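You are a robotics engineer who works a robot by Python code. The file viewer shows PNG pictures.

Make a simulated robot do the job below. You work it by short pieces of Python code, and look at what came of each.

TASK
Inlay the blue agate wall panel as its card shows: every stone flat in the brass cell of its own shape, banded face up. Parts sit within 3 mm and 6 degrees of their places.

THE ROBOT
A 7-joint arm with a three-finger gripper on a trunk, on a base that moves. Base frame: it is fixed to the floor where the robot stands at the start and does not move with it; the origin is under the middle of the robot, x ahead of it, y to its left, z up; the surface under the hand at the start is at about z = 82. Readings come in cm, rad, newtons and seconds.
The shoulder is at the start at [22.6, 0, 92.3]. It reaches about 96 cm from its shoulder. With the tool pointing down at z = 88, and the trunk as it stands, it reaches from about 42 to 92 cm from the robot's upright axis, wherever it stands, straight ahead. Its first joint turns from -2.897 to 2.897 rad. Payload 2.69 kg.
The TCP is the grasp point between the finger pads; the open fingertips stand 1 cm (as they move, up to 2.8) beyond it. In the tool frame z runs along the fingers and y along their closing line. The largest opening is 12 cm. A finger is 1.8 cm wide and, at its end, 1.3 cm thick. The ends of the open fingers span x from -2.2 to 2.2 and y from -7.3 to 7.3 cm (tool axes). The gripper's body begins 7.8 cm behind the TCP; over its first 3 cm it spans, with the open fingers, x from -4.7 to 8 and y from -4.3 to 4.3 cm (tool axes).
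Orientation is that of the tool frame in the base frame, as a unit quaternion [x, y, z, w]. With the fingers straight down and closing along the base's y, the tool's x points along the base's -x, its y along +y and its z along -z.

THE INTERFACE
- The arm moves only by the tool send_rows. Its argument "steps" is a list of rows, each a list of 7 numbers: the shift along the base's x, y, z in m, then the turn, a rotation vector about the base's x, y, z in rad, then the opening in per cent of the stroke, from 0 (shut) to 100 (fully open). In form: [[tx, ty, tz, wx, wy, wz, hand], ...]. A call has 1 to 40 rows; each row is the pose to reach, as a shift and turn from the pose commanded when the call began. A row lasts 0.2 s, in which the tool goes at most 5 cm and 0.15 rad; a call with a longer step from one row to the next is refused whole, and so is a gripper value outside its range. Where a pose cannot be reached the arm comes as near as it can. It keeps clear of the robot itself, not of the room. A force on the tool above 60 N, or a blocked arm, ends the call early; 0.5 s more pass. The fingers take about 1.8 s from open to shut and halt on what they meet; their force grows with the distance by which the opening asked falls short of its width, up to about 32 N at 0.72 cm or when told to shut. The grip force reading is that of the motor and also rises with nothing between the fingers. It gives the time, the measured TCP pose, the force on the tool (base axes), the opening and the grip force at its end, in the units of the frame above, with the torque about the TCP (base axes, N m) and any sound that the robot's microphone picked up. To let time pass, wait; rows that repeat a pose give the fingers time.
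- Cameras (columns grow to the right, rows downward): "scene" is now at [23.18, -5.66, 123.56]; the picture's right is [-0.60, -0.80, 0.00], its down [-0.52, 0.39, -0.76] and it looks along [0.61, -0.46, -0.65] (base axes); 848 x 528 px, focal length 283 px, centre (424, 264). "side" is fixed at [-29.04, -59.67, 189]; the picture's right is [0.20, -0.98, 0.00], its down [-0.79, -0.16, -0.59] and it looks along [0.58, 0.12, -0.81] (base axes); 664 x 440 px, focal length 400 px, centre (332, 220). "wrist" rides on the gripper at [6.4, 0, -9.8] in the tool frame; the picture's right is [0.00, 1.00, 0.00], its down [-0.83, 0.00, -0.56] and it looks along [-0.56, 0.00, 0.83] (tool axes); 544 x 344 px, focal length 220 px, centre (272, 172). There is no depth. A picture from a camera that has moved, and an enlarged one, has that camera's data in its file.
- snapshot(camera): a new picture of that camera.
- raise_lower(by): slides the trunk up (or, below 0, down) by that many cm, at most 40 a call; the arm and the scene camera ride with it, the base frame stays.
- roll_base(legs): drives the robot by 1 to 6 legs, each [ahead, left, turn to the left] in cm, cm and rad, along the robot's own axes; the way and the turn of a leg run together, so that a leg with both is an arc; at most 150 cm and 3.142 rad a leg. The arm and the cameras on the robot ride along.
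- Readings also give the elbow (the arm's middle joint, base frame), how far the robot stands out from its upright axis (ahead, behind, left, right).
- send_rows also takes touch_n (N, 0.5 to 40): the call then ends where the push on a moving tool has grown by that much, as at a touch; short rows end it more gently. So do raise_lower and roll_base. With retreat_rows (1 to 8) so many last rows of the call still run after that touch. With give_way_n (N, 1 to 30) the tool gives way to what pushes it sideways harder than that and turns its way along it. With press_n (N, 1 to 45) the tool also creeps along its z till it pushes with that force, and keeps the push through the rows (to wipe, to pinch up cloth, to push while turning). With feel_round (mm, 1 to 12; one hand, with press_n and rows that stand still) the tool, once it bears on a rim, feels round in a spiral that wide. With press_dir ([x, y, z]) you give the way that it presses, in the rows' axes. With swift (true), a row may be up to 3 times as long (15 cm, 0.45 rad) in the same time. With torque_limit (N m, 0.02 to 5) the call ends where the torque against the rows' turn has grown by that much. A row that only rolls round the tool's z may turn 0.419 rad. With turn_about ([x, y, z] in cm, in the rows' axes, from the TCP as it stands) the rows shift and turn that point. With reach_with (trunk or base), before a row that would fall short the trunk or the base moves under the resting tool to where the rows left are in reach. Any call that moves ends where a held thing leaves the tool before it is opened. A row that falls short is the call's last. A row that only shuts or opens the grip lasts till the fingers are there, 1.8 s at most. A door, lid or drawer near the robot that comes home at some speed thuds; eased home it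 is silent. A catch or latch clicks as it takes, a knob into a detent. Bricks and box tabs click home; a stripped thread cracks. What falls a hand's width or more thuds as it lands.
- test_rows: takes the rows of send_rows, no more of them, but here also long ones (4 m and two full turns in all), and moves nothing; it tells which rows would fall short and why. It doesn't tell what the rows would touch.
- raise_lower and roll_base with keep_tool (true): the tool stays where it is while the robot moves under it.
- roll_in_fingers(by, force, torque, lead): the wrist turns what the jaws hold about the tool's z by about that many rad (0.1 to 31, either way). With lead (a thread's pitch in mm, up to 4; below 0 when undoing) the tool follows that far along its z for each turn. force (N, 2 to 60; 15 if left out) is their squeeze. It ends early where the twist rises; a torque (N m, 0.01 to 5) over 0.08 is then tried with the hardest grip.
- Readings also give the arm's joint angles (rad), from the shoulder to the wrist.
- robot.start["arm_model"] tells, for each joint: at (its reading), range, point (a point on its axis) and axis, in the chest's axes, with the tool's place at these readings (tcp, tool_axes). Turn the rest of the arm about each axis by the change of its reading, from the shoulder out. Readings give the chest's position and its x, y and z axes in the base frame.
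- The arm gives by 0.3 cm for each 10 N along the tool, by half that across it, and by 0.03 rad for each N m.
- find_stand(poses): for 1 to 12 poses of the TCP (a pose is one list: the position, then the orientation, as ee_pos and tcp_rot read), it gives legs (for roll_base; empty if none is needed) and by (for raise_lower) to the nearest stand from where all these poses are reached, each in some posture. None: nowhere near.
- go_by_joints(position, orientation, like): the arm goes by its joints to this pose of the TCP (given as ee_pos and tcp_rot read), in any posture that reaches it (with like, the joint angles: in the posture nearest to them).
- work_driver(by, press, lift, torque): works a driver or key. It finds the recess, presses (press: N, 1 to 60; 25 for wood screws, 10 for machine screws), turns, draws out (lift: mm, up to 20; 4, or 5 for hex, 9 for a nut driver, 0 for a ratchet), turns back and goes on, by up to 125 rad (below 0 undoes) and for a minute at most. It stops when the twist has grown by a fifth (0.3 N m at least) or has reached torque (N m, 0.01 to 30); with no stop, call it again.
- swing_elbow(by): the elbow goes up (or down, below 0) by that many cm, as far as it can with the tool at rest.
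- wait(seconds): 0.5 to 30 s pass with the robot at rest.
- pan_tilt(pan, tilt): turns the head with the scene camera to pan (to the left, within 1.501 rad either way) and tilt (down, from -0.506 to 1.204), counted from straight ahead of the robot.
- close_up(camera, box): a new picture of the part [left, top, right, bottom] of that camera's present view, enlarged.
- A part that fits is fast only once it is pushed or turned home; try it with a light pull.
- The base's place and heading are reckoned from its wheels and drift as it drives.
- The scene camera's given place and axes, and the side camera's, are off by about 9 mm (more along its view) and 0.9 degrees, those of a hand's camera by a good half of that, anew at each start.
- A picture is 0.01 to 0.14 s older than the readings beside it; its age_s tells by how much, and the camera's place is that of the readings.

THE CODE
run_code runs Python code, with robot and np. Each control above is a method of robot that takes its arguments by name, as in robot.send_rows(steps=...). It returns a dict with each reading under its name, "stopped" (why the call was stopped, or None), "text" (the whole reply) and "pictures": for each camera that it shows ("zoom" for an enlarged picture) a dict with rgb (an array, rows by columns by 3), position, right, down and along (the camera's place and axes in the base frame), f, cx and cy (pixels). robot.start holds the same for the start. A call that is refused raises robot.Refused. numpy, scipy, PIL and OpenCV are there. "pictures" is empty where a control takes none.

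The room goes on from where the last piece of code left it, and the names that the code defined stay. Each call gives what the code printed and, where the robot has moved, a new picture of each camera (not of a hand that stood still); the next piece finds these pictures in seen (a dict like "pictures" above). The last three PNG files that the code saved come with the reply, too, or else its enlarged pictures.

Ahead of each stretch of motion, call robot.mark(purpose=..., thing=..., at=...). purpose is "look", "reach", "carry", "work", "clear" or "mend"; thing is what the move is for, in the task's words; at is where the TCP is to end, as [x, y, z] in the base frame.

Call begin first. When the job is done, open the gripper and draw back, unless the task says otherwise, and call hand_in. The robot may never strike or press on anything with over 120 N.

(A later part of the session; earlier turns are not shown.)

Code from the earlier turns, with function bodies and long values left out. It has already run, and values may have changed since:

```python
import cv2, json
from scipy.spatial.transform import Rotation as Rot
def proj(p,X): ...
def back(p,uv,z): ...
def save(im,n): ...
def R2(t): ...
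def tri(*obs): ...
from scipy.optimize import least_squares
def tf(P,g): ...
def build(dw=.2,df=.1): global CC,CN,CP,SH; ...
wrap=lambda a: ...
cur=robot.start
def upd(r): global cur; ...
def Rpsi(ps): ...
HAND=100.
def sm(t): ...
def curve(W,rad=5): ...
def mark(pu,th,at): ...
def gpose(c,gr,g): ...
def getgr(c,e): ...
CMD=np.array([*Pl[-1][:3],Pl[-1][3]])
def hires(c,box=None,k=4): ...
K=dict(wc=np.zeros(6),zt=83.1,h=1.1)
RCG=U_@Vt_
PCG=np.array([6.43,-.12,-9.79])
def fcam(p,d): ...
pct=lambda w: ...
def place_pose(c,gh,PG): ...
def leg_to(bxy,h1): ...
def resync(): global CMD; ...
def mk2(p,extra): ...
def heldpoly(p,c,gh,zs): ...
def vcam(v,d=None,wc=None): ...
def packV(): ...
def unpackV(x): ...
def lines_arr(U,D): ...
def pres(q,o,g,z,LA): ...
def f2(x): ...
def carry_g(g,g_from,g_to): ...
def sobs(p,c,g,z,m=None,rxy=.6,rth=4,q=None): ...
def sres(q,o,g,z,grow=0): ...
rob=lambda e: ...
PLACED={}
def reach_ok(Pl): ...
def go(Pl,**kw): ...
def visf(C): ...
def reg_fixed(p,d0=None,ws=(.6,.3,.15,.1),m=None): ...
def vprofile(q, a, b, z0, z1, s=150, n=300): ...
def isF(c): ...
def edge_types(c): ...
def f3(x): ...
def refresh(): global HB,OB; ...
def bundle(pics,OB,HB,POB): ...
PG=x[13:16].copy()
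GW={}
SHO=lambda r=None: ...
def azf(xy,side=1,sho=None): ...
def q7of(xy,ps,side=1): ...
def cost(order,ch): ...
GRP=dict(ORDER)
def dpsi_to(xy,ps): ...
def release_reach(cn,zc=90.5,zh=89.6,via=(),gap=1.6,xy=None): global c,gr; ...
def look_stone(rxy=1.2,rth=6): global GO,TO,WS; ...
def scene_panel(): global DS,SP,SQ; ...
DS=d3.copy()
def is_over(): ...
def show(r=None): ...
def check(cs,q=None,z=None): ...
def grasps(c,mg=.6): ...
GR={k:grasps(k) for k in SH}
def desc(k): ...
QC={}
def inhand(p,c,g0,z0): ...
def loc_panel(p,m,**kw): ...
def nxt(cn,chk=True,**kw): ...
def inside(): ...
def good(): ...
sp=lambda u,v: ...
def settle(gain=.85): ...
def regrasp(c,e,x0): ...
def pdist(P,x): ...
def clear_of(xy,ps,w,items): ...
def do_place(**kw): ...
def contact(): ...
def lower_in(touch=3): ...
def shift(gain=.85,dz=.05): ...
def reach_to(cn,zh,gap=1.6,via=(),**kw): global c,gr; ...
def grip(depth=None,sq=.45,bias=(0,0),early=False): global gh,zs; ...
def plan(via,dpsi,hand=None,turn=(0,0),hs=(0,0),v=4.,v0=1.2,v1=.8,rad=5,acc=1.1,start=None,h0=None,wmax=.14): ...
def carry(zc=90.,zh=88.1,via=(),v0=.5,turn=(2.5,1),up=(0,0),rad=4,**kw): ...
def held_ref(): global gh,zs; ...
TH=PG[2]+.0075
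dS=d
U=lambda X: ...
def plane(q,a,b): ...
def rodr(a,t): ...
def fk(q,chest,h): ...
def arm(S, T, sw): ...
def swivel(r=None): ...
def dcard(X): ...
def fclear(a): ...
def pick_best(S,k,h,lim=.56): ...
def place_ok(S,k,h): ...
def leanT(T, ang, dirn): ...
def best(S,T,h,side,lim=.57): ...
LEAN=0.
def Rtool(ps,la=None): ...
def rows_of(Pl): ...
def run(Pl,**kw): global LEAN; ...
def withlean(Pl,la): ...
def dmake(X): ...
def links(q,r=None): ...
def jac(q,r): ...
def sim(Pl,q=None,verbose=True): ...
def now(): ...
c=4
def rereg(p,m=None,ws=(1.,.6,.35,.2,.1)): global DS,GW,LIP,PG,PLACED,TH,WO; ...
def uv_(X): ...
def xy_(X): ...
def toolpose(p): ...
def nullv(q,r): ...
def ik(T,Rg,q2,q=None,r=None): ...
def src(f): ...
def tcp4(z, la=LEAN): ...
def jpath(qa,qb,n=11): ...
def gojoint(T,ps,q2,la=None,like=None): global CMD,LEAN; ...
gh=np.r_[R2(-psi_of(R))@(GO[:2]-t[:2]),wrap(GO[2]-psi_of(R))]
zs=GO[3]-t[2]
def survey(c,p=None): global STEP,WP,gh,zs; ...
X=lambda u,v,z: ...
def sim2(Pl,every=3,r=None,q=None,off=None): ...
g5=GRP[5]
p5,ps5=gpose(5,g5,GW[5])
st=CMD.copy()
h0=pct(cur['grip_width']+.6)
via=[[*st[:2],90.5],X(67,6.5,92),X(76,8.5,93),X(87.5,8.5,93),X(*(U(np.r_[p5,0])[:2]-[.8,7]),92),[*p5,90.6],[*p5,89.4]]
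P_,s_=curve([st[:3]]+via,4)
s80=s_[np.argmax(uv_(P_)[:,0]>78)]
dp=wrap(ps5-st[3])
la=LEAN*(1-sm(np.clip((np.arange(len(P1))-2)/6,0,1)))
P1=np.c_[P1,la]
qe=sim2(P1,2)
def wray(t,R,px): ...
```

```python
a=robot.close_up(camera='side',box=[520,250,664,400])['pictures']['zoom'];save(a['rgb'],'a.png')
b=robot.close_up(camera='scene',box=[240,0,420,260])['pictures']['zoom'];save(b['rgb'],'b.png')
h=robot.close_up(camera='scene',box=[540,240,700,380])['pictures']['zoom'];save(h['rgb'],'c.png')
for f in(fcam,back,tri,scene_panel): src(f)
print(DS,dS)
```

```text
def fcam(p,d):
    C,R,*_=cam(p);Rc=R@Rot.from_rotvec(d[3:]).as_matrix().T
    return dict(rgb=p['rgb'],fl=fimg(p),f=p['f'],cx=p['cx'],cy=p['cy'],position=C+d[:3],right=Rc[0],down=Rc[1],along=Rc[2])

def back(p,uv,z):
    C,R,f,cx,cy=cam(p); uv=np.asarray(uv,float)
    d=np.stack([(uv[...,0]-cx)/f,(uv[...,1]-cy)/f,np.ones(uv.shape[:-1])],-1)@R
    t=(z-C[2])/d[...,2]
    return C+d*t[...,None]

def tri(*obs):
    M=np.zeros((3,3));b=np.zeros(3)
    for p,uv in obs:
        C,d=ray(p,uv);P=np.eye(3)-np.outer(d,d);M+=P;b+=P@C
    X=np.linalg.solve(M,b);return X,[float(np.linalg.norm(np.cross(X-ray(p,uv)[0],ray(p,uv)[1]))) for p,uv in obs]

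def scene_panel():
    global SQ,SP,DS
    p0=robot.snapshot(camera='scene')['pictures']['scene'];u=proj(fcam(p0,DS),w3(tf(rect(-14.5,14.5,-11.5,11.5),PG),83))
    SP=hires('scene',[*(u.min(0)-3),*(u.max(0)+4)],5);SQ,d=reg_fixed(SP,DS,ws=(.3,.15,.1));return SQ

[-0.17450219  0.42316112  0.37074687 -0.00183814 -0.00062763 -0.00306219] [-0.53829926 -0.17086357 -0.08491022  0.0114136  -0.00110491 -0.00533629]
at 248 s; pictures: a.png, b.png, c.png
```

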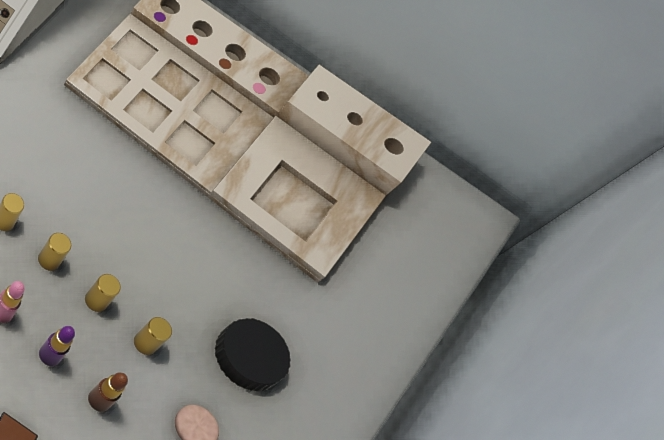

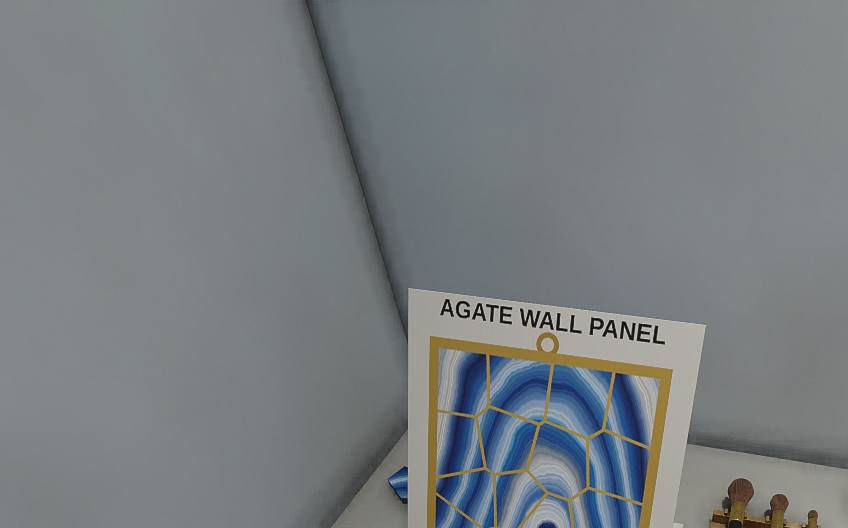

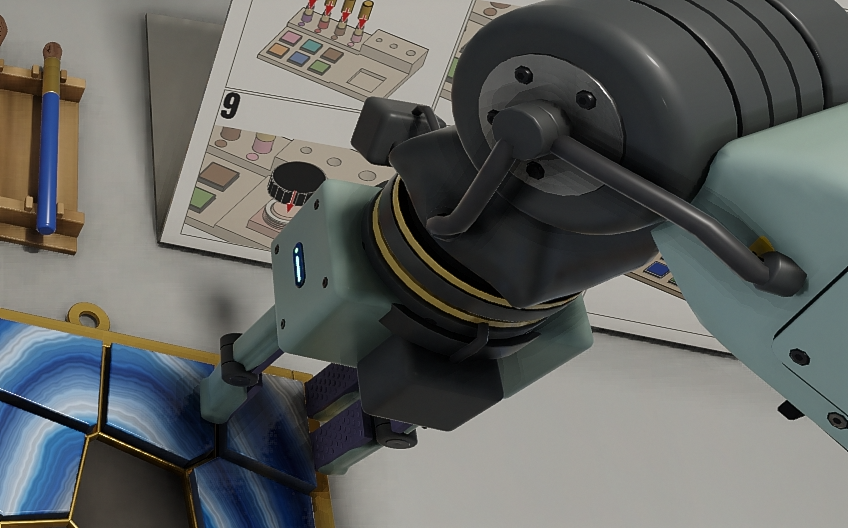

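```python
qa=fcam(a,dS);print('table corner',U(back(qa,[519,217],81.95)),'wall corner ray at table height',U(back(qa,[505,251],81.95)),U(back(qa,[663,147],81.95)),U(back(qa,[585,198],81.95)),U(np.array(qa['position'])))
qb=fcam(b,DS);A=uv_(back(qb,[[307,0],[407,333]],81.95));Cb=U(np.array(qb['position']));print(A.round(1),Cb)
s2=robot.close_up(camera='side',box=[240,0,320,100])['pictures']['zoom'];save(s2['rgb'],'a.png')
qh=fcam(h,DS);t,R=STEP['t'],STEP['R'];im=h['rgb'].copy()
for x_ in(-2.6,2.6):
  for y_ in(-4.3,4.3):
    P=proj(qh,np.array([t+R@[x_,y_,-7.8],t+R@[x_,y_,-13]]));cv2.line(im,tuple(P[0].astype(int)),tuple(P[1].astype(int)),(255,0,0),2)
for y_ in(-6,6):
  for x_ in(-2.6,2.6):
    P=proj(qh,np.array([t+R@[x_,y_,-7.8],t+R@[x_,y_,-13]]));cv2.line(im,tuple(P[0].astype(int)),tuple(P[1].astype(int)),(0,255,0),1)
save(im,'c.png')
```

```text
table corner [ 94.5 -88.8  82. ] wall corner ray at table height [ 90.3 -89.3  82. ] [111.6 -95.6  82. ] [100.8 -92.4  82. ] [  9.4 -65.9 188.9]
[[488.4 337.8  82. ]
 [114.1  73.2  82. ]] [ 32.8  16.1 133.7]
at 248 s; pictures: a.png, c.png
```

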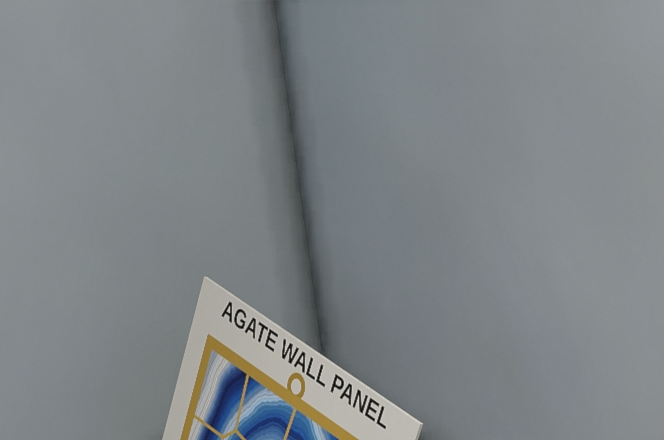

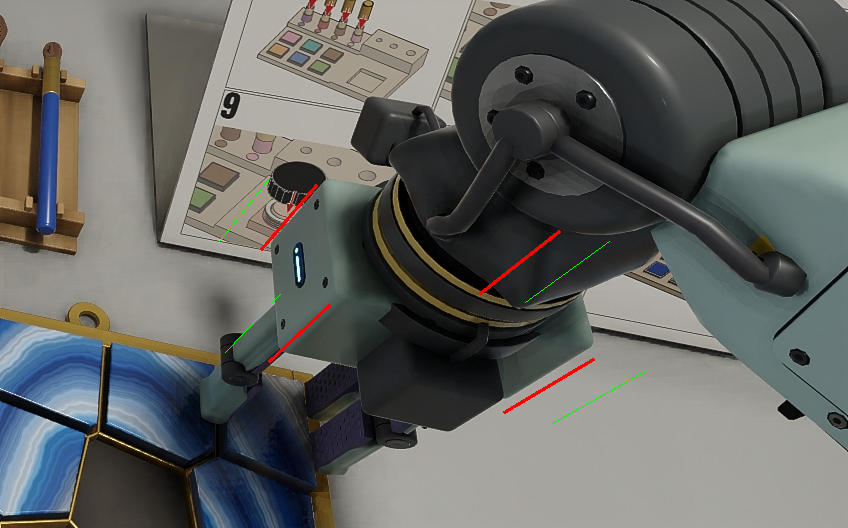

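```python
T=np.r_[CMD[:2]+.7*STEP['d'],CMD[2]-.16];mark('carry','stone for cell 4',T)
r=run(np.array([np.r_[T,CMD[3],HAND]]),touch_n=3)
st=CMD.copy();mark('clear','stone for cell 4',[*st[:2],90.5]);run(np.array([np.r_[st,h0]]));PLACED[4]=np.r_[tf(CC[4],PG),PG[2]]
via=[[*st[:2],90.5],X(67,6.5,92),X(76,8.5,93),X(87.5,8.5,93),X(*(U(np.r_[p5,0])[:2]-[.8,7]),92),[*p5,90.6],[*p5,89.4]]
P_,s_=curve([st[:3]]+via,4);s80=s_[np.argmax(uv_(P_)[:,0]>78)]
P1=plan(via,wrap(ps5-st[3]),hand=pct(g5['w']+1.4),turn=(s80,5),hs=(2,2),v0=.5,h0=h0,rad=4)
P1=np.c_[P1,LEAN*(1-sm(np.clip((np.arange(len(P1))-2)/6,0,1)))]
c=5;gr=g5;mark('reach','stone for cell 5',[*p5,89.4]);go(P1);now();HT=(np.zeros(3),Rpsi(0));print(LEAN)
im=look_stone();save(np.hstack([im]+check([4])),'a.png')
```

```text
t 248.2 pos [46.74, -39.86, 86.62] psi 2.530 tilt [ 0.066 -0.048] F [0.1, -0.6, 0.5] w 3.8 gf 18.8 q7 0.559 elb [9.91, -32.77, 113.58] trunk 0.3 
{'stops so far': 1}
t 248.8 pos [46.77, -39.85, 86.74] psi 2.536 tilt [ 0.067 -0.046] F [-0.8, -0.3, 1.6] w 4.4 gf 0.1 q7 0.55 elb [9.59, -32.88, 113.22] trunk 0.3 
{'stops so far': 1}
t 254.6 pos [88.86, -30.38, 89.49] psi -1.732 tilt [-0.003  0.   ] F [0.2, 0.3, 0.7] w 5.6 gf 0.1 q7 -1.129 elb [53.78, -36.71, 109.06] trunk 0.3 
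{'stops so far': 1}
now {'fore': 6.8, 'foreM': 14.7, 'elb': 19.95, 'wrist': 7.52, 'hand': 1.64, 'Ez': 109.27, 'q2': 1.73} uv [90.5 25.4 89.5] sw -1.51 [0.304, 1.73, -1.52, 1.33, -1.429, 1.66, -1.129]
0.0
stone 5 [ 89.099 -30.271   4.547  83.082] map [ 89.21 -30.2    4.55] sc 3.6 [-0.01, 0.02, -0.02, 0.01]
reg [-0.231  0.214  0.159  0.     0.001 -0.003] 252 [0.004 0.029]
placed 4 off [-0.05  0.09] deg -5.2 sc 1.1 grow 0.027 [0.0, 0.0, None, 0.0]
at 255 s; pictures: scene, wrist, side, a.png
```

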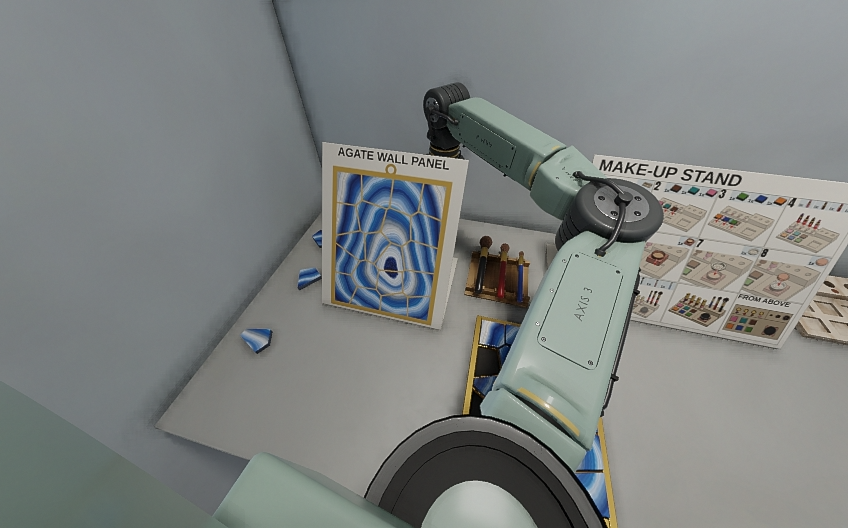

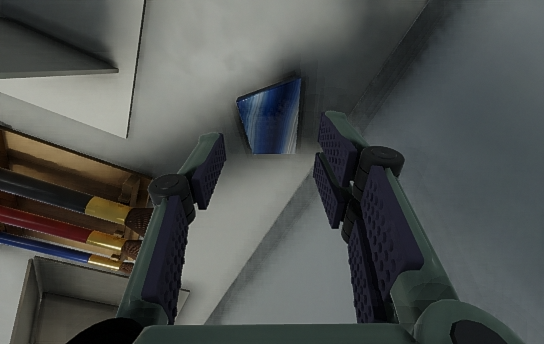

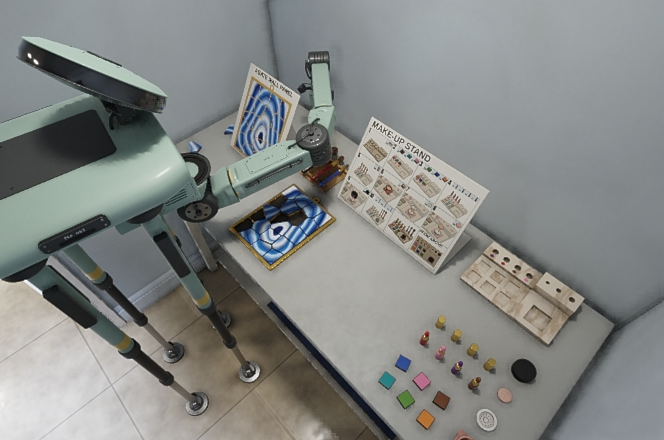

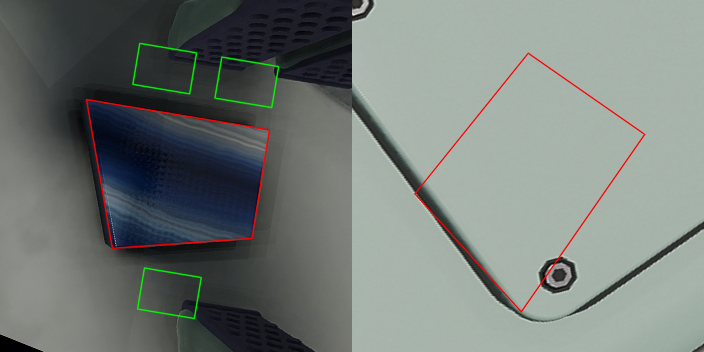

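```python
grip(depth=.25);now();held_ref()
s3=robot.close_up(camera='side',box=[225,175,345,275])['pictures']['zoom'];save(s3['rgb'],'a.png')
```

```text
step [-0.11 -0.19] 85.6
t 257.0 pos [88.83, -30.7, 85.69] psi -1.734 tilt [-0.003  0.   ] F [0.2, -0.8, 0.9] w 4.2 gf 18.5 q7 -1.124 elb [53.36, -37.4, 107.17] trunk 0.3 
{'stops so far': 1}
now {'fore': 7.16, 'foreM': 13.26, 'elb': 18.82, 'wrist': 7.57, 'hand': 1.7, 'Ez': 107.1, 'q2': 1.68} uv [90.7 25.1 85.7] sw -1.52 [0.316, 1.677, -1.546, 1.354, -1.473, 1.62, -1.124]
in hand [-0.486  0.203  0.004 -2.548] was [-0.4    0.198 -0.    -2.54 ] sc 3.2 [-0.0, 0.04, -0.0, 0.0]
at 257 s; pictures: scene, wrist, side, a.png
```

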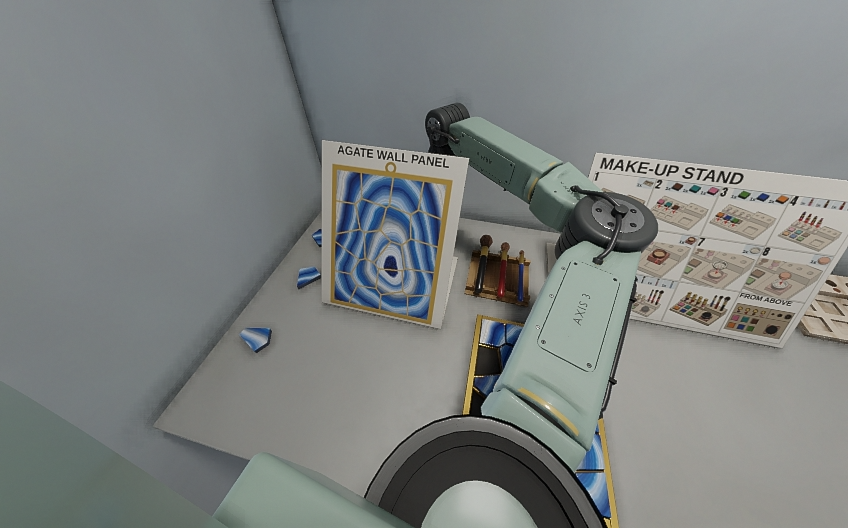

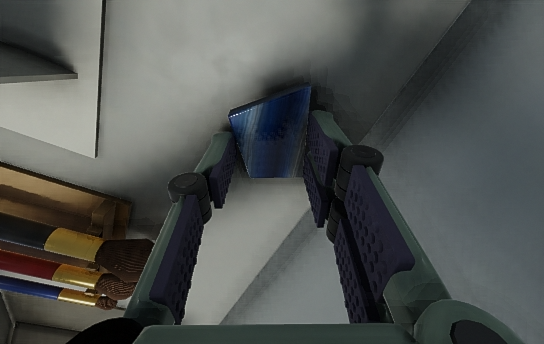

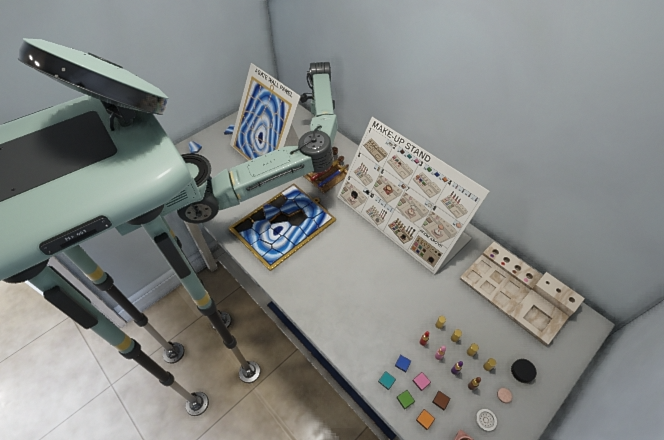

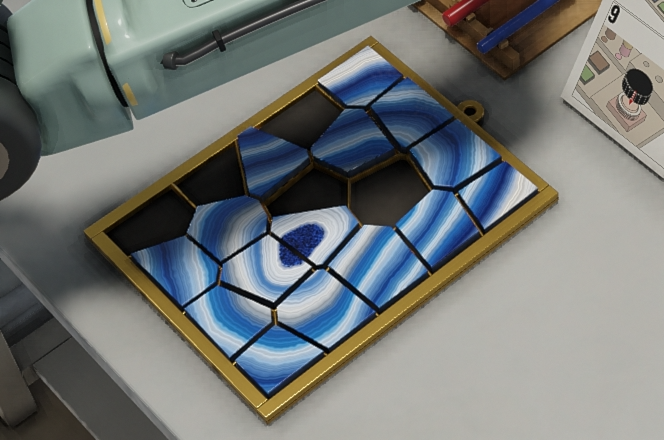

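```python
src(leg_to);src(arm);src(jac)
def stand(u,v,h,dz=0):
    hh=TH+h;xy=xy_(np.array([u,v]));hc=cur['robot x, y, heading'];d=R2(-hc[2])@(np.array(cur['chest position'][:2])-hc[:2])
    return {'chest position':[*(xy+R2(hh)@d),cur['chest position'][2]+dz],'robot x, y, heading':[*xy,hh],'joint angles':cur['joint angles']}
def armq(r,T,Rg,sw):
    # posture with given swivel by analytic start + refinement
    S=fk(np.array(cur['joint angles']),np.array(r['chest position']),r['robot x, y, heading'][2])[0][1]
    best=None
    W=T-Rg[:,2]*26.7;e=(W-S);D=np.linalg.norm(e);e/=D;l=np.cross([0,0,1],e);l/=np.linalg.norm(l);up=np.cross(e,l)
    if D>72: return None
    az=np.arctan2(e[1],e[0])-r['robot x, y, heading'][2];b=np.arccos(D/72.6)
    q=np.array([-(az+b*np.sin(sw)),1.57+np.arcsin(e[2])+b*np.cos(sw),-np.pi-sw if sw<0 else np.pi-sw,2*b,sw,1.4,0.])
    def f(q):
        pts,_,t,R=fk(q,np.array(r['chest position']),r['robot x, y, heading'][2]);E=pts[3]-pts[1];e2=pts[5]-pts[1];e2/=np.linalg.norm(e2)
        return np.r_[(t-T)/10,Rot.from_matrix(Rg@R.T).as_rotvec(),wrap(np.arctan2(E@l,E@up)-sw)]
    for q7 in(0,2,-2):
        q[6]=q7;s=least_squares(f,q)
        if s.cost<1e-8: q=s.x;q[6]=wrap(q[6]);return q
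    return None
for k in(10,13,17,7):
    print(k,U(np.r_[GW[k][:2],0]))
    for g in GR[k]:
        p_,ps_=gpose(k,g,GW[k]);print('  e',g['e'],'w %.1f al %.0f cost %.2f kx %.1f'%(g['w'],g['al'],g['cost'],g['kx']),g['cov'],'pick psi_t %.2f'%wrap(ps_-TH),'place psi_t %.2f'%wrap(PG[2]+g['ph']-TH))
xy,ps=place_pose(c,gh,PG);print(U(np.r_[xy,0]),wrap(ps-TH),wrap(CMD[3]-TH),TH)
qq=armq(cur,CMD[:3],Rtool(CMD[3]),swivel());print(qq.round(2),cur['joint angles'])
```

```text
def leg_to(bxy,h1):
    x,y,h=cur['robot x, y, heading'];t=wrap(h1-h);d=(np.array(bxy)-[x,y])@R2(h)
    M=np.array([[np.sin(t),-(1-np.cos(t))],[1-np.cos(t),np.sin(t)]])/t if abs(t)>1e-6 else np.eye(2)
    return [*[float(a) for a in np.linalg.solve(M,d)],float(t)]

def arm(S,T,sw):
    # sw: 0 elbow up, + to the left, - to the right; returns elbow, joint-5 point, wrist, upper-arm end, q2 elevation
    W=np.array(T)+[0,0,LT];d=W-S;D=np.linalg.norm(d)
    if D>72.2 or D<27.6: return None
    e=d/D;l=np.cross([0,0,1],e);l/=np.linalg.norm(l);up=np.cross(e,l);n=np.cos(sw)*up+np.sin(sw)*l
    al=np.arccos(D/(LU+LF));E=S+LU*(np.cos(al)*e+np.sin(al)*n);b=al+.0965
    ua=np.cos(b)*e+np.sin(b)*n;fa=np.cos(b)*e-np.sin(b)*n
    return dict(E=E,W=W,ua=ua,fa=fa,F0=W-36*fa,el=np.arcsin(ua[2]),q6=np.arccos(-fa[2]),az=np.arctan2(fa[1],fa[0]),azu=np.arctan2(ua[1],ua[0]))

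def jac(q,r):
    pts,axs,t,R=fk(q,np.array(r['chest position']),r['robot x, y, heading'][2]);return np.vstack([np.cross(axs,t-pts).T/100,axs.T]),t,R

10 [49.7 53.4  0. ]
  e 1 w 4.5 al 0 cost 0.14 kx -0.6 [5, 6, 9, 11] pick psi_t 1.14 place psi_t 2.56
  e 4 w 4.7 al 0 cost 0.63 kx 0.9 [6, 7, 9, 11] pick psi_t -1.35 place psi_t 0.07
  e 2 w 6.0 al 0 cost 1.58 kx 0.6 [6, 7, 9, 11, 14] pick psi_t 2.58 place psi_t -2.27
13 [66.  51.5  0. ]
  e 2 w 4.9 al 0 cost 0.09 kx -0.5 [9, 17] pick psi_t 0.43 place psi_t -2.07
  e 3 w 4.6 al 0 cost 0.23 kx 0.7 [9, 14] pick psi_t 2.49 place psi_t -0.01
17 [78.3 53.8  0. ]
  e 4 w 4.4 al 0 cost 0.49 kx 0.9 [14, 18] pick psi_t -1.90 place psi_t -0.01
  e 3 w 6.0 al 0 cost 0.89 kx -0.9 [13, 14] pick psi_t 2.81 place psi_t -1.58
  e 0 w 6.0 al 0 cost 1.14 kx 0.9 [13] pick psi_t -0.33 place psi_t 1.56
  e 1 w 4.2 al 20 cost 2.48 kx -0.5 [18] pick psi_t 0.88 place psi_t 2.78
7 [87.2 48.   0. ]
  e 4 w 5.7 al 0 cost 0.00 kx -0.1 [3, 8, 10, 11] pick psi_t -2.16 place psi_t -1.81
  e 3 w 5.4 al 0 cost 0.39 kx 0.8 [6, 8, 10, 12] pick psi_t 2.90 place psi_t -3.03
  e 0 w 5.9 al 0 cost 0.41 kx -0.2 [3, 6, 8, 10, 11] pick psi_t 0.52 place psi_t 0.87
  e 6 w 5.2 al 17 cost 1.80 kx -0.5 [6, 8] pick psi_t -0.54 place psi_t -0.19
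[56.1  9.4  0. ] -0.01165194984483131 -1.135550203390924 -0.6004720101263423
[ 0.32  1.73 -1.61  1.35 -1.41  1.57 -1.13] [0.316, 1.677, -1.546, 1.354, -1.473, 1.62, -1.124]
at 257 s; pictures: none, as the robot has not moved
```

```python
def ev(k,e,u,v,h,sw,z=85.7,la=0.,dz=0):
    r=stand(u,v,h,dz);p_,ps_=gpose(k,getgr(k,e),GW[k]);q=armq(r,np.r_[p_,z],Rtool(ps_,la),sw)
    if q is None: return None
    L=links(q,r);pts=uv_(fk(q,np.array(r['chest position']),r['robot x, y, heading'][2])[0]);L['Ev']=pts[3][1];L['q']=q;return L
for k,e,sts in((7,4,[(4,29,0),(8,29,0),(2,29,0.15),(6,29,0.2),(0,29,0),(8,22,0)]),(17,3,[(-7,26,-.15),(-5,26,-.15),(-7,29,0),(2,29,0)])):
    for st_ in sts:
        print('stone',k,st_)
        for sw in(-1.2,-.8,-.4,0,.4,.8,1.1,1.4,1.7):
            L=ev(k,e,*st_,sw)
            if L: print('   sw %.1f'%sw,{a:round(float(b),1) for a,b in L.items() if a in('fore','elb','hand','Ez','Ev')},L['q'].round(2),'' if L['q2']<2.01 else 'x')
```

```text
04  1.37 -1.22] 
   sw 1.4 {'fore': 5.7, 'elb': 6.9, 'hand': 4.5, 'Ez': 110.5, 'Ev': 55.2} [-0.65  1.79  1.75  1.12  1.3   1.51 -1.28] 
   sw 1.7 {'fore': 6.2, 'elb': 6.2, 'hand': 4.5, 'Ez': 105.7, 'Ev': 55.9} [-0.66  1.63  1.49  1.12  1.55  1.67 -1.3 ] 
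stone 7 (6, 29, 0.2)
   sw -1.2 {'fore': 1.9, 'elb': 15.6, 'hand': 4.5, 'Ez': 114.6, 'Ev': 23.3} [ 0.6   1.92 -1.87  1.34 -1.15  1.38 -0.13] 
   sw -0.8 {'fore': 4.1, 'elb': 20.0, 'hand': 4.5, 'Ez': 120.6, 'Ev': 27.5} [ 0.48  2.13 -2.22  1.34 -0.81  1.18 -0.27] x
   sw -0.4 {'fore': 4.9, 'elb': 23.6, 'hand': 4.5, 'Ez': 124.5, 'Ev': 33.4} [ 0.26  2.29 -2.65  1.34 -0.43  1.05 -0.48] x
   sw 0.0 {'fore': 5.0, 'elb': 21.9, 'hand': 4.5, 'Ez': 125.8, 'Ev': 40.2} [-0.04  2.34  3.14  1.34  0.    1.   -0.74] x
   sw 0.4 {'fore': 5.2, 'elb': 15.0, 'hand': 4.5, 'Ez': 124.5, 'Ev': 47.1} [-0.34  2.29  2.65  1.34  0.43  1.05 -1.  ] x
   sw 0.8 {'fore': 5.7, 'elb': 8.8, 'hand': 4.5, 'Ez': 120.6, 'Ev': 53.3} [-0.56  2.13  2.22  1.34  0.81  1.18 -1.21] x
   sw 1.1 {'fore': 6.2, 'elb': 5.3, 'hand': 4.5, 'Ez': 116.3, 'Ev': 56.8} [-0.66  1.98  1.95  1.34  1.07  1.33 -1.32] 
   sw 1.4 {'fore': 6.7, 'elb': 3.0, 'hand': 4.5, 'Ez': 111.1, 'Ev': 59.1} [-0.71  1.8   1.7   1.34  1.31  1.5  -1.39] 
   sw 1.7 {'fore': 7.2, 'elb': 2.3, 'hand': 4.5, 'Ez': 105.2, 'Ev': 59.8} [-0.71  1.62  1.47  1.34  1.55  1.68 -1.42] 
stone 7 (0, 29, 0)
   sw -1.2 {'fore': 0.8, 'elb': 17.4, 'hand': 4.5, 'Ez': 112.4, 'Ev': 26.9} [ 0.15  1.87 -1.97  0.95 -1.1   1.44 -0.27] 
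   sw -0.8 {'fore': 2.3, 'elb': 20.3, 'hand': 4.5, 'Ez': 116.2, 'Ev': 29.8} [ 0.05  2.01 -2.34  0.95 -0.74  1.3  -0.38] 
   sw -0.4 {'fore': 3.0, 'elb': 22.7, 'hand': 4.5, 'Ez': 118.7, 'Ev': 33.7} [-0.1   2.1  -2.73  0.95 -0.38  1.22 -0.53] x
   sw 0.0 {'fore': 3.1, 'elb': 24.0, 'hand': 4.5, 'Ez': 119.5, 'Ev': 38.1} [-0.29  2.14  3.14  0.95  0.    1.19 -0.7 ] x
   sw 0.4 {'fore': 3.1, 'elb': 19.6, 'hand': 4.5, 'Ez': 118.7, 'Ev': 42.5} [-0.47  2.1   2.73  0.95  0.38  1.22 -0.87] x
   sw 0.8 {'fore': 3.5, 'elb': 15.5, 'hand': 4.5, 'Ez': 116.2, 'Ev': 46.6} [-0.63  2.01  2.34  0.95  0.75  1.3  -1.01] 
   sw 1.1 {'fore': 3.9, 'elb': 13.1, 'hand': 4.5, 'Ez': 113.5, 'Ev': 49.0} [-0.71  1.9   2.06  0.95  1.01  1.4  -1.1 ] 
   sw 1.4 {'fore': 4.5, 'elb': 11.5, 'hand': 4.5, 'Ez': 110.0, 'Ev': 50.6} [-0.75  1.78  1.79  0.95  1.28  1.52 -1.15] 
   sw 1.7 {'fore': 4.8, 'elb': 10.9, 'hand': 4.5, 'Ez': 106.1, 'Ev': 51.2} [-0.76  1.64  1.52  0.95  1.54  1.66 -1.17] 
stone 7 (8, 22, 0)
   sw -1.2 {'fore': 2.3, 'elb': 11.8, 'hand': 4.5, 'Ez': 114.2, 'Ev': 19.5} [ 0.17  1.91 -1.89  1.27 -1.14  1.39  0.02] 
   sw -0.8 {'fore': 4.5, 'elb': 16.6, 'hand': 4.5, 'Ez': 119.8, 'Ev': 23.1} [ 0.05  2.11 -2.25  1.26 -0.8   1.21 -0.11] x
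   sw -0.4 {'fore': 5.0, 'elb': 20.9, 'hand': 4.5, 'Ez': 123.4, 'Ev': 28.2} [-0.16  2.25 -2.67  1.26 -0.42  1.08 -0.31] x
   sw 0.0 {'fore': 4.8, 'elb': 24.0, 'hand': 4.5, 'Ez': 124.6, 'Ev': 34.2} [-0.43  2.3   3.14  1.26  0.    1.04 -0.55] x
   sw 0.4 {'fore': 4.2, 'elb': 21.9, 'hand': 4.5, 'Ez': 123.4, 'Ev': 40.2} [-0.71  2.25  2.66  1.27  0.42  1.08 -0.79] x
   sw 0.8 {'fore': 3.9, 'elb': 16.5, 'hand': 4.5, 'Ez': 119.8, 'Ev': 45.6} [-0.92  2.11  2.24  1.27  0.8   1.21 -0.99] x
   sw 1.1 {'fore': 4.1, 'elb': 13.3, 'hand': 4.5, 'Ez': 115.8, 'Ev': 48.8} [-1.01  1.96  1.97  1.27  1.06  1.34 -1.1 ] 
   sw 1.4 {'fore': 4.6, 'elb': 11.2, 'hand': 4.5, 'Ez': 110.8, 'Ev': 50.9} [-1.06  1.8   1.72  1.27  1.31  1.5  -1.16] 
   sw 1.7 {'fore': 5.0, 'elb': 10.4, 'hand': 4.5, 'Ez': 105.4, 'Ev': 51.7} [-1.07  1.62  1.48  1.27  1.55  1.68 -1.19] 
stone 17 (-7, 26, -0.15)
   sw -1.2 {'fore': 4.8, 'elb': 23.4, 'hand': 2.6, 'Ez': 110.5, 'Ev': 31.8} [-0.33  1.82 -2.07  0.65 -1.02  1.48  1.08] 
   sw -0.8 {'fore': 5.5, 'elb': 25.4, 'hand': 2.6, 'Ez': 112.7, 'Ev': 33.4} [-0.4   1.91 -2.43  0.65 -0.67  1.4   1.  ] 
   sw -0.4 {'fore': 6.2, 'elb': 26.5, 'hand': 2.6, 'Ez': 114.0, 'Ev': 35.6} [-0.5   1.97 -2.79  0.65 -0.33  1.35  0.9 ] 
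   sw 0.0 {'fore': 6.9, 'elb': 24.2, 'hand': 2.6, 'Ez': 114.4, 'Ev': 37.9} [-0.61  1.98  3.14  0.65  0.    1.33  0.8 ] 
   sw 0.4 {'fore': 7.4, 'elb': 21.8, 'hand': 2.6, 'Ez': 114.0, 'Ev': 40.3} [-0.73  1.97  2.79  0.65  0.33  1.35  0.69] 
   sw 0.8 {'fore': 7.9, 'elb': 19.6, 'hand': 2.6, 'Ez': 112.7, 'Ev': 42.5} [-0.83  1.91  2.43  0.65  0.67  1.4   0.6 ] 
   sw 1.1 {'fore': 8.1, 'elb': 18.2, 'hand': 2.6, 'Ez': 111.1, 'Ev': 43.9} [-0.89  1.85  2.16  0.65  0.93  1.46  0.54] 
   sw 1.4 {'fore': 8.2, 'elb': 17.1, 'hand': 2.6, 'Ez': 109.1, 'Ev': 45.0} [-0.93  1.77  1.88  0.66  1.2   1.54  0.49] 
   sw 1.7 {'fore': 8.3, 'elb': 16.5, 'hand': 2.6, 'Ez': 106.7, 'Ev': 45.6} [-0.94  1.67  1.6   0.66  1.49  1.63  0.47] 
stone 17 (-5, 26, -0.15)
   sw -1.2 {'fore': 4.1, 'elb': 21.9, 'hand': 2.6, 'Ez': 111.7, 'Ev': 29.1} [-0.25  1.85 -2.    0.84 -1.08  1.46  1.18] 
   sw -0.8 {'fore': 5.1, 'elb': 24.8, 'hand': 2.6, 'Ez': 114.9, 'Ev': 31.3} [-0.34  1.97 -2.37  0.84 -0.72  1.34  1.08] 
   sw -0.4 {'fore': 6.1, 'elb': 27.3, 'hand': 2.6, 'Ez': 116.9, 'Ev': 34.4} [-0.47  2.05 -2.75  0.84 -0.36  1.27  0.96] x
   sw 0.0 {'fore': 6.9, 'elb': 24.3, 'hand': 2.6, 'Ez': 117.6, 'Ev': 37.8} [-0.63  2.08  3.14  0.84  0.    1.24  0.81] x
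   sw 0.4 {'fore': 7.6, 'elb': 20.9, 'hand': 2.6, 'Ez': 116.9, 'Ev': 41.2} [-0.78  2.05  2.75  0.84  0.36  1.27  0.67] x
   sw 0.8 {'fore': 8.1, 'elb': 17.7, 'hand': 2.6, 'Ez': 114.9, 'Ev': 44.4} [-0.92  1.97  2.37  0.84  0.72  1.34  0.54] 
   sw 1.1 {'fore': 8.4, 'elb': 15.8, 'hand': 2.6, 'Ez': 112.6, 'Ev': 46.3} [-0.99  1.88  2.09  0.84  0.99  1.42  0.46] 
   sw 1.4 {'fore': 8.5, 'elb': 14.4, 'hand': 2.6, 'Ez': 109.6, 'Ev': 47.7} [-1.03  1.77  1.82  0.84  1.26  1.53  0.41] 
   sw 1.7 {'fore': 8.6, 'elb': 13.8, 'hand': 2.6, 'Ez': 106.3, 'Ev': 48.3} [-1.05  1.65  1.54  0.84  1.53  1.65  0.39] 
stone 17 (-7, 29, 0)
   sw -1.2 {'fore': 4.5, 'elb': 23.3, 'hand': 2.6, 'Ez': 112.2, 'Ev': 30.6} [ 0.04  1.86 -1.97  0.92 -1.09  1.44  1.12] 
   sw -0.8 {'fore': 5.6, 'elb': 26.4, 'hand': 2.6, 'Ez': 116.0, 'Ev': 33.3} [-0.05  2.   -2.34  0.92 -0.74  1.31  1.02] 
   sw -0.4 {'fore': 6.6, 'elb': 25.2, 'hand': 2.6, 'Ez': 118.3, 'Ev': 36.9} [-0.2   2.09 -2.74  0.92 -0.37  1.23  0.88] x
   sw 0.0 {'fore': 7.5, 'elb': 21.1, 'hand': 2.6, 'Ez': 119.1, 'Ev': 41.0} [-0.38  2.12  3.14  0.92  0.    1.2   0.71] x
   sw 0.4 {'fore': 8.1, 'elb': 16.9, 'hand': 2.6, 'Ez': 118.3, 'Ev': 45.2} [-0.56  2.09  2.73  0.92  0.37  1.23  0.55] x
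   sw 0.8 {'fore': 8.5, 'elb': 13.2, 'hand': 2.6, 'Ez': 115.9, 'Ev': 48.9} [-0.71  2.    2.34  0.93  0.74  1.31  0.41] 
   sw 1.1 {'fore': 8.7, 'elb': 10.9, 'hand': 2.6, 'Ez': 113.3, 'Ev': 51.2} [-0.79  1.9   2.06  0.93  1.01  1.41  0.33] 
   sw 1.4 {'fore': 8.8, 'elb': 9.3, 'hand': 2.6, 'Ez': 109.9, 'Ev': 52.8} [-0.83  1.78  1.79  0.93  1.27  1.52  0.27] 
   sw 1.7 {'fore': 8.9, 'elb': 8.7, 'hand': 2.6, 'Ez': 106.1, 'Ev': 53.4} [-0.84  1.65  1.52  0.93  1.54  1.66  0.25] 
stone 17 (2, 29, 0)
   sw -1.2 {'fore': 2.6, 'elb': 17.9, 'hand': 2.6, 'Ez': 115.0, 'Ev': 24.1} [ 0.24  1.93 -1.85  1.41 -1.16  1.37  1.41] 
   sw -0.8 {'fore': 4.4, 'elb': 23.2, 'hand': 2.6, 'Ez': 121.3, 'Ev': 28.1} [ 0.12  2.16 -2.2   1.41 -0.83  1.16  1.27] x
   sw -0.4 {'fore': 6.1, 'elb': 28.0, 'hand': 2.6, 'Ez': 125.4, 'Ev': 33.8} [-0.11  2.32 -2.63  1.41 -0.44  1.02  1.05] x
   sw 0.0 {'fore': 7.5, 'elb': 21.6, 'hand': 2.6, 'Ez': 126.8, 'Ev': 40.5} [-0.44  2.38  3.14  1.41  0.    0.97  0.77] x
   sw 0.4 {'fore': 8.4, 'elb': 14.7, 'hand': 2.6, 'Ez': 125.4, 'Ev': 47.4} [-0.76  2.32  2.63  1.41  0.44  1.02  0.49] x
   sw 0.8 {'fore': 8.8, 'elb': 8.6, 'hand': 2.6, 'Ez': 121.3, 'Ev': 53.5} [-0.99  2.16  2.2   1.41  0.83  1.16  0.27] x
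   sw 1.1 {'fore': 8.9, 'elb': 5.0, 'hand': 2.6, 'Ez': 116.8, 'Ev': 57.1} [-1.09  1.99  1.93  1.41  1.08  1.31  0.16] 
   sw 1.4 {'fore': 9.0, 'elb': 2.7, 'hand': 2.6, 'Ez': 111.2, 'Ev': 59.4} [-1.14  1.81  1.69  1.41  1.32  1.49  0.09] 
   sw 1.7 {'fore': 9.0, 'elb': 1.9, 'hand': 2.6, 'Ez': 105.1, 'Ev': 60.2} [-1.14  1.61  1.46  1.41  1.55  1.68  0.06]
at 257 s; pictures: none, as the robot has not moved
```

```python
def qat(r,xy,ps,z,sw): return armq(r,np.r_[xy,z],Rtool(ps,0.),sw)
def plp(k,e):
    g=getgr(k,e);return place_pose(k,np.r_[-R2(-g['ph'])@g['o'],-g['ph']],PG)
for st_ in[(-8,26,-.15),(-8,28,-.1),(-9,28,0),(-10,28,0),(-10,28,.1),(-9,26,0),(-11,28,.15),(-8,24,0),(-10,26,.1)]:
    r=stand(*st_);o=[]
    for sw in(-1.35,-.9):
        L=ev(17,3,*st_,sw);o.append('sw%.1f '%sw+('fore %.1f q2 %.2f q4 %.2f'%(L['fore'],L['q2'],L['q'][3]) if L else 'None'))
    L=ev(17,3,*st_,-1.2,z=91);o.append('hover q4 %.2f'%L['q'][3] if L else 'hover None')
    L=ev(10,1,*st_,-1.35);o.append('q7@10 %.2f'%L['q'][6])
    for k,e in((5,3),(10,1),(13,2),(17,3)):
        q=qat(r,*plp(k,e),87,-1.4);o.append('c%d q1 %.2f q4 %.2f q7 %.2f'%(k,q[0],q[3],q[6]) if q is not None else 'c%d None'%k)
    print(st_,' | '.join(o))
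desc(10)
```

```text
(-8, 26, -0.15) sw-1.4 fore 5.0 q2 1.77 q4 0.53 | sw-0.9 fore 5.7 q2 1.86 q4 0.53 | hover None | q7@10 -2.65 | c5 q1 1.19 q4 2.03 q7 -2.46 | c10 q1 1.38 q4 2.09 q7 1.13 | c13 q1 1.42 q4 2.32 q7 -0.31 | c17 q1 1.58 q4 2.47 q7 -0.82
(-8, 28, -0.1) sw-1.4 fore 4.6 q2 1.79 q4 0.72 | sw-0.9 fore 5.5 q2 1.91 q4 0.72 | hover q4 0.64 | q7@10 -2.67 | c5 q1 1.29 q4 2.00 q7 -2.54 | c10 q1 1.48 q4 2.04 q7 1.04 | c13 q1 1.53 q4 2.29 q7 -0.41 | c17 q1 1.70 q4 2.43 q7 -0.93
(-9, 28, 0) sw-1.4 fore 4.8 q2 1.79 q4 0.73 | sw-0.9 fore 5.7 q2 1.91 q4 0.73 | hover q4 0.65 | q7@10 -2.71 | c5 q1 1.40 q4 1.94 q7 -2.61 | c10 q1 1.57 q4 1.98 q7 0.97 | c13 q1 1.65 q4 2.23 q7 -0.49 | c17 q1 1.81 q4 2.37 q7 -1.00
(-10, 28, 0) sw-1.4 fore 5.3 q2 1.78 q4 0.62 | sw-0.9 fore 6.0 q2 1.88 q4 0.62 | hover q4 0.52 | q7@10 -2.73 | c5 q1 1.37 q4 1.90 q7 -2.62 | c10 q1 1.54 q4 1.95 q7 0.97 | c13 q1 1.62 q4 2.20 q7 -0.49 | c17 q1 1.78 q4 2.35 q7 -1.00
(-10, 28, 0.1) sw-1.4 fore 5.2 q2 1.78 q4 0.70 | sw-0.9 fore 6.0 q2 1.91 q4 0.70 | hover q4 0.63 | q7@10 -2.76 | c5 q1 1.50 q4 1.87 q7 -2.68 | c10 q1 1.66 q4 1.90 q7 0.91 | c13 q1 1.75 q4 2.16 q7 -0.55 | c17 q1 1.91 q4 2.30 q7 -1.07
(-9, 26, 0) sw-1.4 fore 4.9 q2 1.78 q4 0.64 | sw-0.9 fore 5.7 q2 1.89 q4 0.64 | hover q4 0.55 | q7@10 -2.69 | c5 q1 1.38 q4 1.96 q7 -2.56 | c10 q1 1.55 q4 2.01 q7 1.03 | c13 q1 1.61 q4 2.26 q7 -0.42 | c17 q1 1.78 q4 2.40 q7 -0.93
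(-11, 28, 0.15) sw-1.4 fore 5.6 q2 1.78 q4 0.62 | sw-0.9 fore 6.3 q2 1.88 q4 0.62 | hover q4 0.52 | q7@10 -2.80 | c5 q1 1.53 q4 1.81 q7 -2.72 | c10 q1 1.68 q4 1.84 q7 0.87 | c13 q1 1.78 q4 2.11 q7 -0.59 | c17 q1 1.94 q4 2.25 q7 -1.10
(-8, 24, 0) sw-1.4 fore 4.7 q2 1.78 q4 0.65 | sw-0.9 fore 5.5 q2 1.89 q4 0.65 | hover q4 0.56 | q7@10 -2.65 | c5 q1 1.37 q4 2.02 q7 -2.49 | c10 q1 1.56 q4 2.08 q7 1.09 | c13 q1 1.60 q4 2.31 q7 -0.36 | c17 q1 1.77 q4 2.46 q7 -0.87
(-10, 26, 0.1) sw-1.4 fore 5.3 q2 1.78 q4 0.62 | sw-0.9 fore 6.0 q2 1.88 q4 0.62 | hover q4 0.52 | q7@10 -2.74 | c5 q1 1.48 q4 1.90 q7 -2.63 | c10 q1 1.64 q4 1.94 q7 0.96 | c13 q1 1.72 q4 2.20 q7 -0.49 | c17 q1 1.88 q4 2.34 q7 -1.01
10 e1 cost 0.1 w 4.5 al 0 x0 -0.30 kx -0.55 ov 1.8 sup 1.9 [5, 6, 9, 11]
10 e4 cost 0.6 w 4.7 al 0 x0 0.65 kx 0.95 ov 1.0 sup 1.1 [6, 7, 9, 11]
10 e2 cost 1.6 w 6.0 al 0 x0 0.35 kx 0.63 ov 0.6 sup 0.8 [6, 7, 9, 11, 14]
at 257 s; pictures: none, as the robot has not moved
```

```python
s4=robot.close_up(camera='side',box=[40,220,372,440])['pictures']['zoom'];save(s4['rgb'],'a.png');q4_=fcam(s4,dS)
f0=fcam(robot.snapshot(camera='side')['pictures']['side'],dS)
for px in[(171,354),(197,403),(247,371),(217,318)]: print(px,U(back(f0,px,3.)))
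for px in[(130,322),(190,284)]: print('skirt',U(back(f0,px,0.)))
print(U(np.r_[cur['robot x, y, heading'][:2],0]),cur['robot x, y, heading'][2]-TH,cur['stands out'])
```

```text
(171, 354) [-3.5 31.3  3. ]
(197, 403) [-6.5  4.7  3. ]
(247, 371) [17.2  0.3  3. ]
(217, 318) [22.  31.1  3. ]
skirt [-10.   61.2   0. ]
skirt [22.9 58.5  0. ]
[ 9.1 16.3  0. ] -0.15652798987365768 [83.9, 30.6, 30.6, 30.6]
at 257 s; pictures: a.png
```

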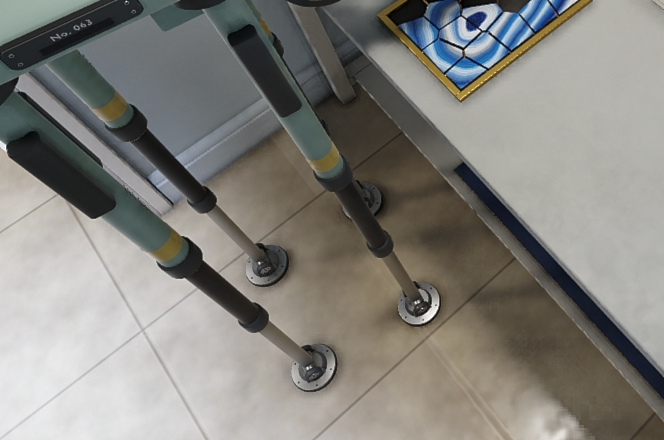

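```python
xy,ps=place_pose(c,gh,PG);B1=(-9,28,-.08);dh=B1[2]-(cur['robot x, y, heading'][2]-TH)
u0=U(CMD[:3])
via=[[*CMD[:2],88.5],X(u0[0]-1.2,u0[1]-4,91.5),X(88,8.8,93.2),X(77,8.5,93),X(69.5,3.5,92)]
P_,s_=curve([CMD[:3]]+via,4);L=s_[-1];sA=s_[np.argmax(uv_(P_)[:,0]<84)]
Pl=plan(via,wrap(ps-dh-CMD[3]),turn=(6,L-sA),v0=.5,v1=.8,rad=4);print(len(Pl),wrap(ps-dh-CMD[3]))
sim2(Pl,2);print(robot.test_rows(steps=rows_of(Pl))['text'])
leg=leg_to(xy_(np.array(B1[:2],float)),TH+B1[2]);print(leg)
r1=stand(*B1);hc=cur['robot x, y, heading'];h1=r1['robot x, y, heading']
print('hand after roll',U(np.r_[np.array(h1[:2])+R2(h1[2]-hc[2])@(Pl[-1,:2]-hc[:2]),92]))
```

```text
16 1.047370263672435
1 [90.5 24.5 88.5] {'fore': 7.1, 'foreM': 14.0, 'elb': 19.8, 'wrist': 7.8, 'hand': 1.9, 'Ez': 108.5} [ 0.33  1.71 -1.52  1.35 -1.44  1.66 -1.13]
3 [89.4 19.7 91.5] {'fore': 9.5, 'foreM': 13.8, 'elb': 22.1, 'wrist': 8.9, 'hand': 2.8, 'Ez': 109.8} [ 0.44  1.75 -1.46  1.42 -1.41  1.7  -1.3 ]
5 [88.9 15.8 92.2] {'fore': 11.7, 'foreM': 12.8, 'elb': 23.4, 'wrist': 9.4, 'hand': 3.1, 'Ez': 109.8} [ 0.53  1.74 -1.44  1.45 -1.42  1.72 -1.62]
7 [88.4 12.3 92.7] {'fore': 13.8, 'foreM': 11.6, 'elb': 24.6, 'wrist': 9.9, 'hand': 3.8, 'Ez': 109.6} [ 0.6   1.73 -1.41  1.47 -1.42  1.74 -1.94]
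9 [86.1  9.1 93.1] {'fore': 14.9, 'foreM': 11.5, 'elb': 26.5, 'wrist': 12.2, 'hand': 6.8, 'Ez': 109.3} [ 0.7   1.72 -1.38  1.56 -1.42  1.76 -2.23]
11 [79.1  8.4 93. ] {'fore': 12.4, 'foreM': 15.3, 'elb': 29.9, 'wrist': 12.4, 'hand': 5.5, 'Ez': 108.9} [ 0.86  1.71 -1.33  1.84 -1.37  1.77 -2.2 ]
13 [72.5  5.5 92.4] {'fore': 15.1, 'foreM': 18.5, 'elb': 34.4, 'wrist': 15.1, 'hand': 5.9, 'Ez': 107.9} [ 1.05  1.67 -1.28  2.06 -1.34  1.77 -2.17]
15 [69.5  3.5 92. ] {'fore': 17.8, 'foreM': 20.1, 'elb': 36.9, 'wrist': 17.8, 'hand': 7.7, 'Ez': 107.2} [ 1.15  1.65 -1.26  2.14 -1.33  1.78 -2.18]
min {'fore': 7.0, 'foreM': 11.2, 'elb': 19.1, 'wrist': 7.6, 'hand': 1.7, 'Ez': 107.2}
every row is in reach
[-19.380814758131596, 9.48966950511504, 0.07652798987365772]
hand after roll [52.2 19.9 92. ]
at 257 s; pictures: scene, wrist, side
```

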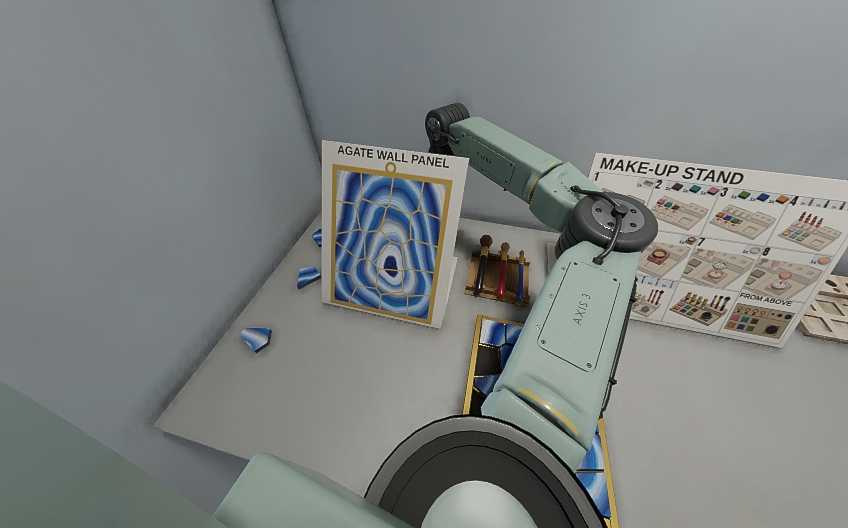

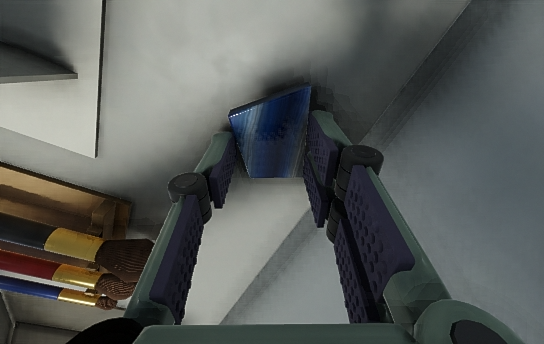

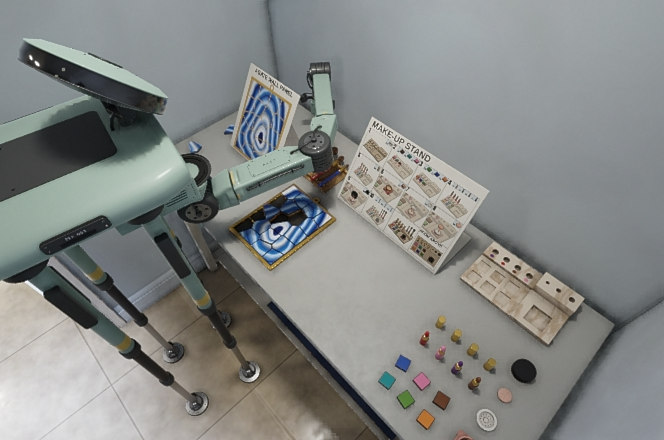

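```python
via=[[*CMD[:2],88.5],X(u0[0]-1.2,u0[1]-4,91.5),X(88,8.8,93.2),X(77,8.5,93),X(70.5,6,92.5),X(69.3,-1.5,91.5)]
P_,s_=curve([CMD[:3]]+via,4);L=s_[-1];sA=s_[np.argmax(uv_(P_)[:,0]<84)]
Pl=plan(via,wrap(ps-dh-CMD[3]),turn=(6,L-sA),v0=.5,v1=.8,rad=4);sim2(Pl,0)
mark('carry','stone for cell 5',Pl[-1,:3]);go(Pl);now()
if cur['grasp_force']>8 and not cur['stopped']:
    mark('carry','stone for cell 5',X(52.5,15,91.5));upd(robot.roll_base(legs=[leg]));show();resync();now()
    p=hires('wrist',None,3);gh,zs,_=inhand(p,c,gh,zs);save(rereg(p,mk2(p,[heldpoly(p,c,gh,zs)]))[::2,::2],'a.png')
    print(U(np.r_[cur['robot x, y, heading'][:2],0]),cur['robot x, y, heading'][2]-TH)
```

```text
min {'fore': 7.0, 'foreM': 11.2, 'elb': 19.1, 'wrist': 7.6, 'hand': 1.7, 'Ez': 106.2}
t 260.9 pos [56.2, -40.82, 91.46] psi -0.688 tilt [-0.004  0.001] F [0.8, -0.4, -0.6] w 4.2 gf 18.9 q7 -2.358 elb [20.67, -40.72, 110.16] trunk 0.3 
{'stops so far': 1}
now {'fore': 22.31, 'foreM': 19.1, 'elb': 42.14, 'wrist': 19.1, 'hand': 7.45, 'Ez': 110.18, 'q2': 1.74} uv [69.5 -1.7 91.5] sw -1.54 [1.276, 1.737, -1.342, 2.094, -1.311, 1.684, -2.358]
t 262.8 pos [51.85, -17.3, 91.5] psi -0.603 tilt [-0.004  0.001] F [0.5, 0.3, -0.5] w 4.2 gf 18.4 q7 -2.358 elb [16.7, -20.69, 110.24] trunk 0.2 
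{'stops so far': 1}
now {'fore': 23.3, 'foreM': 37.71, 'elb': 51.79, 'wrist': 23.3, 'hand': 11.23, 'Ez': 110.26, 'q2': 1.74} uv [52.6 15.3 91.5] sw -1.54 [1.276, 1.737, -1.344, 2.094, -1.311, 1.684, -2.358]
in hand [-0.478  0.174  0.005 -2.547] was [-0.486  0.203  0.004 -2.548] sc 3.4 [-0.0, 0.01, -0.0, 0.0]
panel n 297 res [0.009 0.021] dp [-0.118 -0.253 -0.058  0.     0.002 -0.003] tool [ 51.81 -17.58  91.48] tilt [-0.0042  0.0007]
frame change at panel [0.152 0.222 0.003]
[-8.8 27.6  0. ] -0.0689577816173369
at 263 s; pictures: scene, wrist, side, a.png
```

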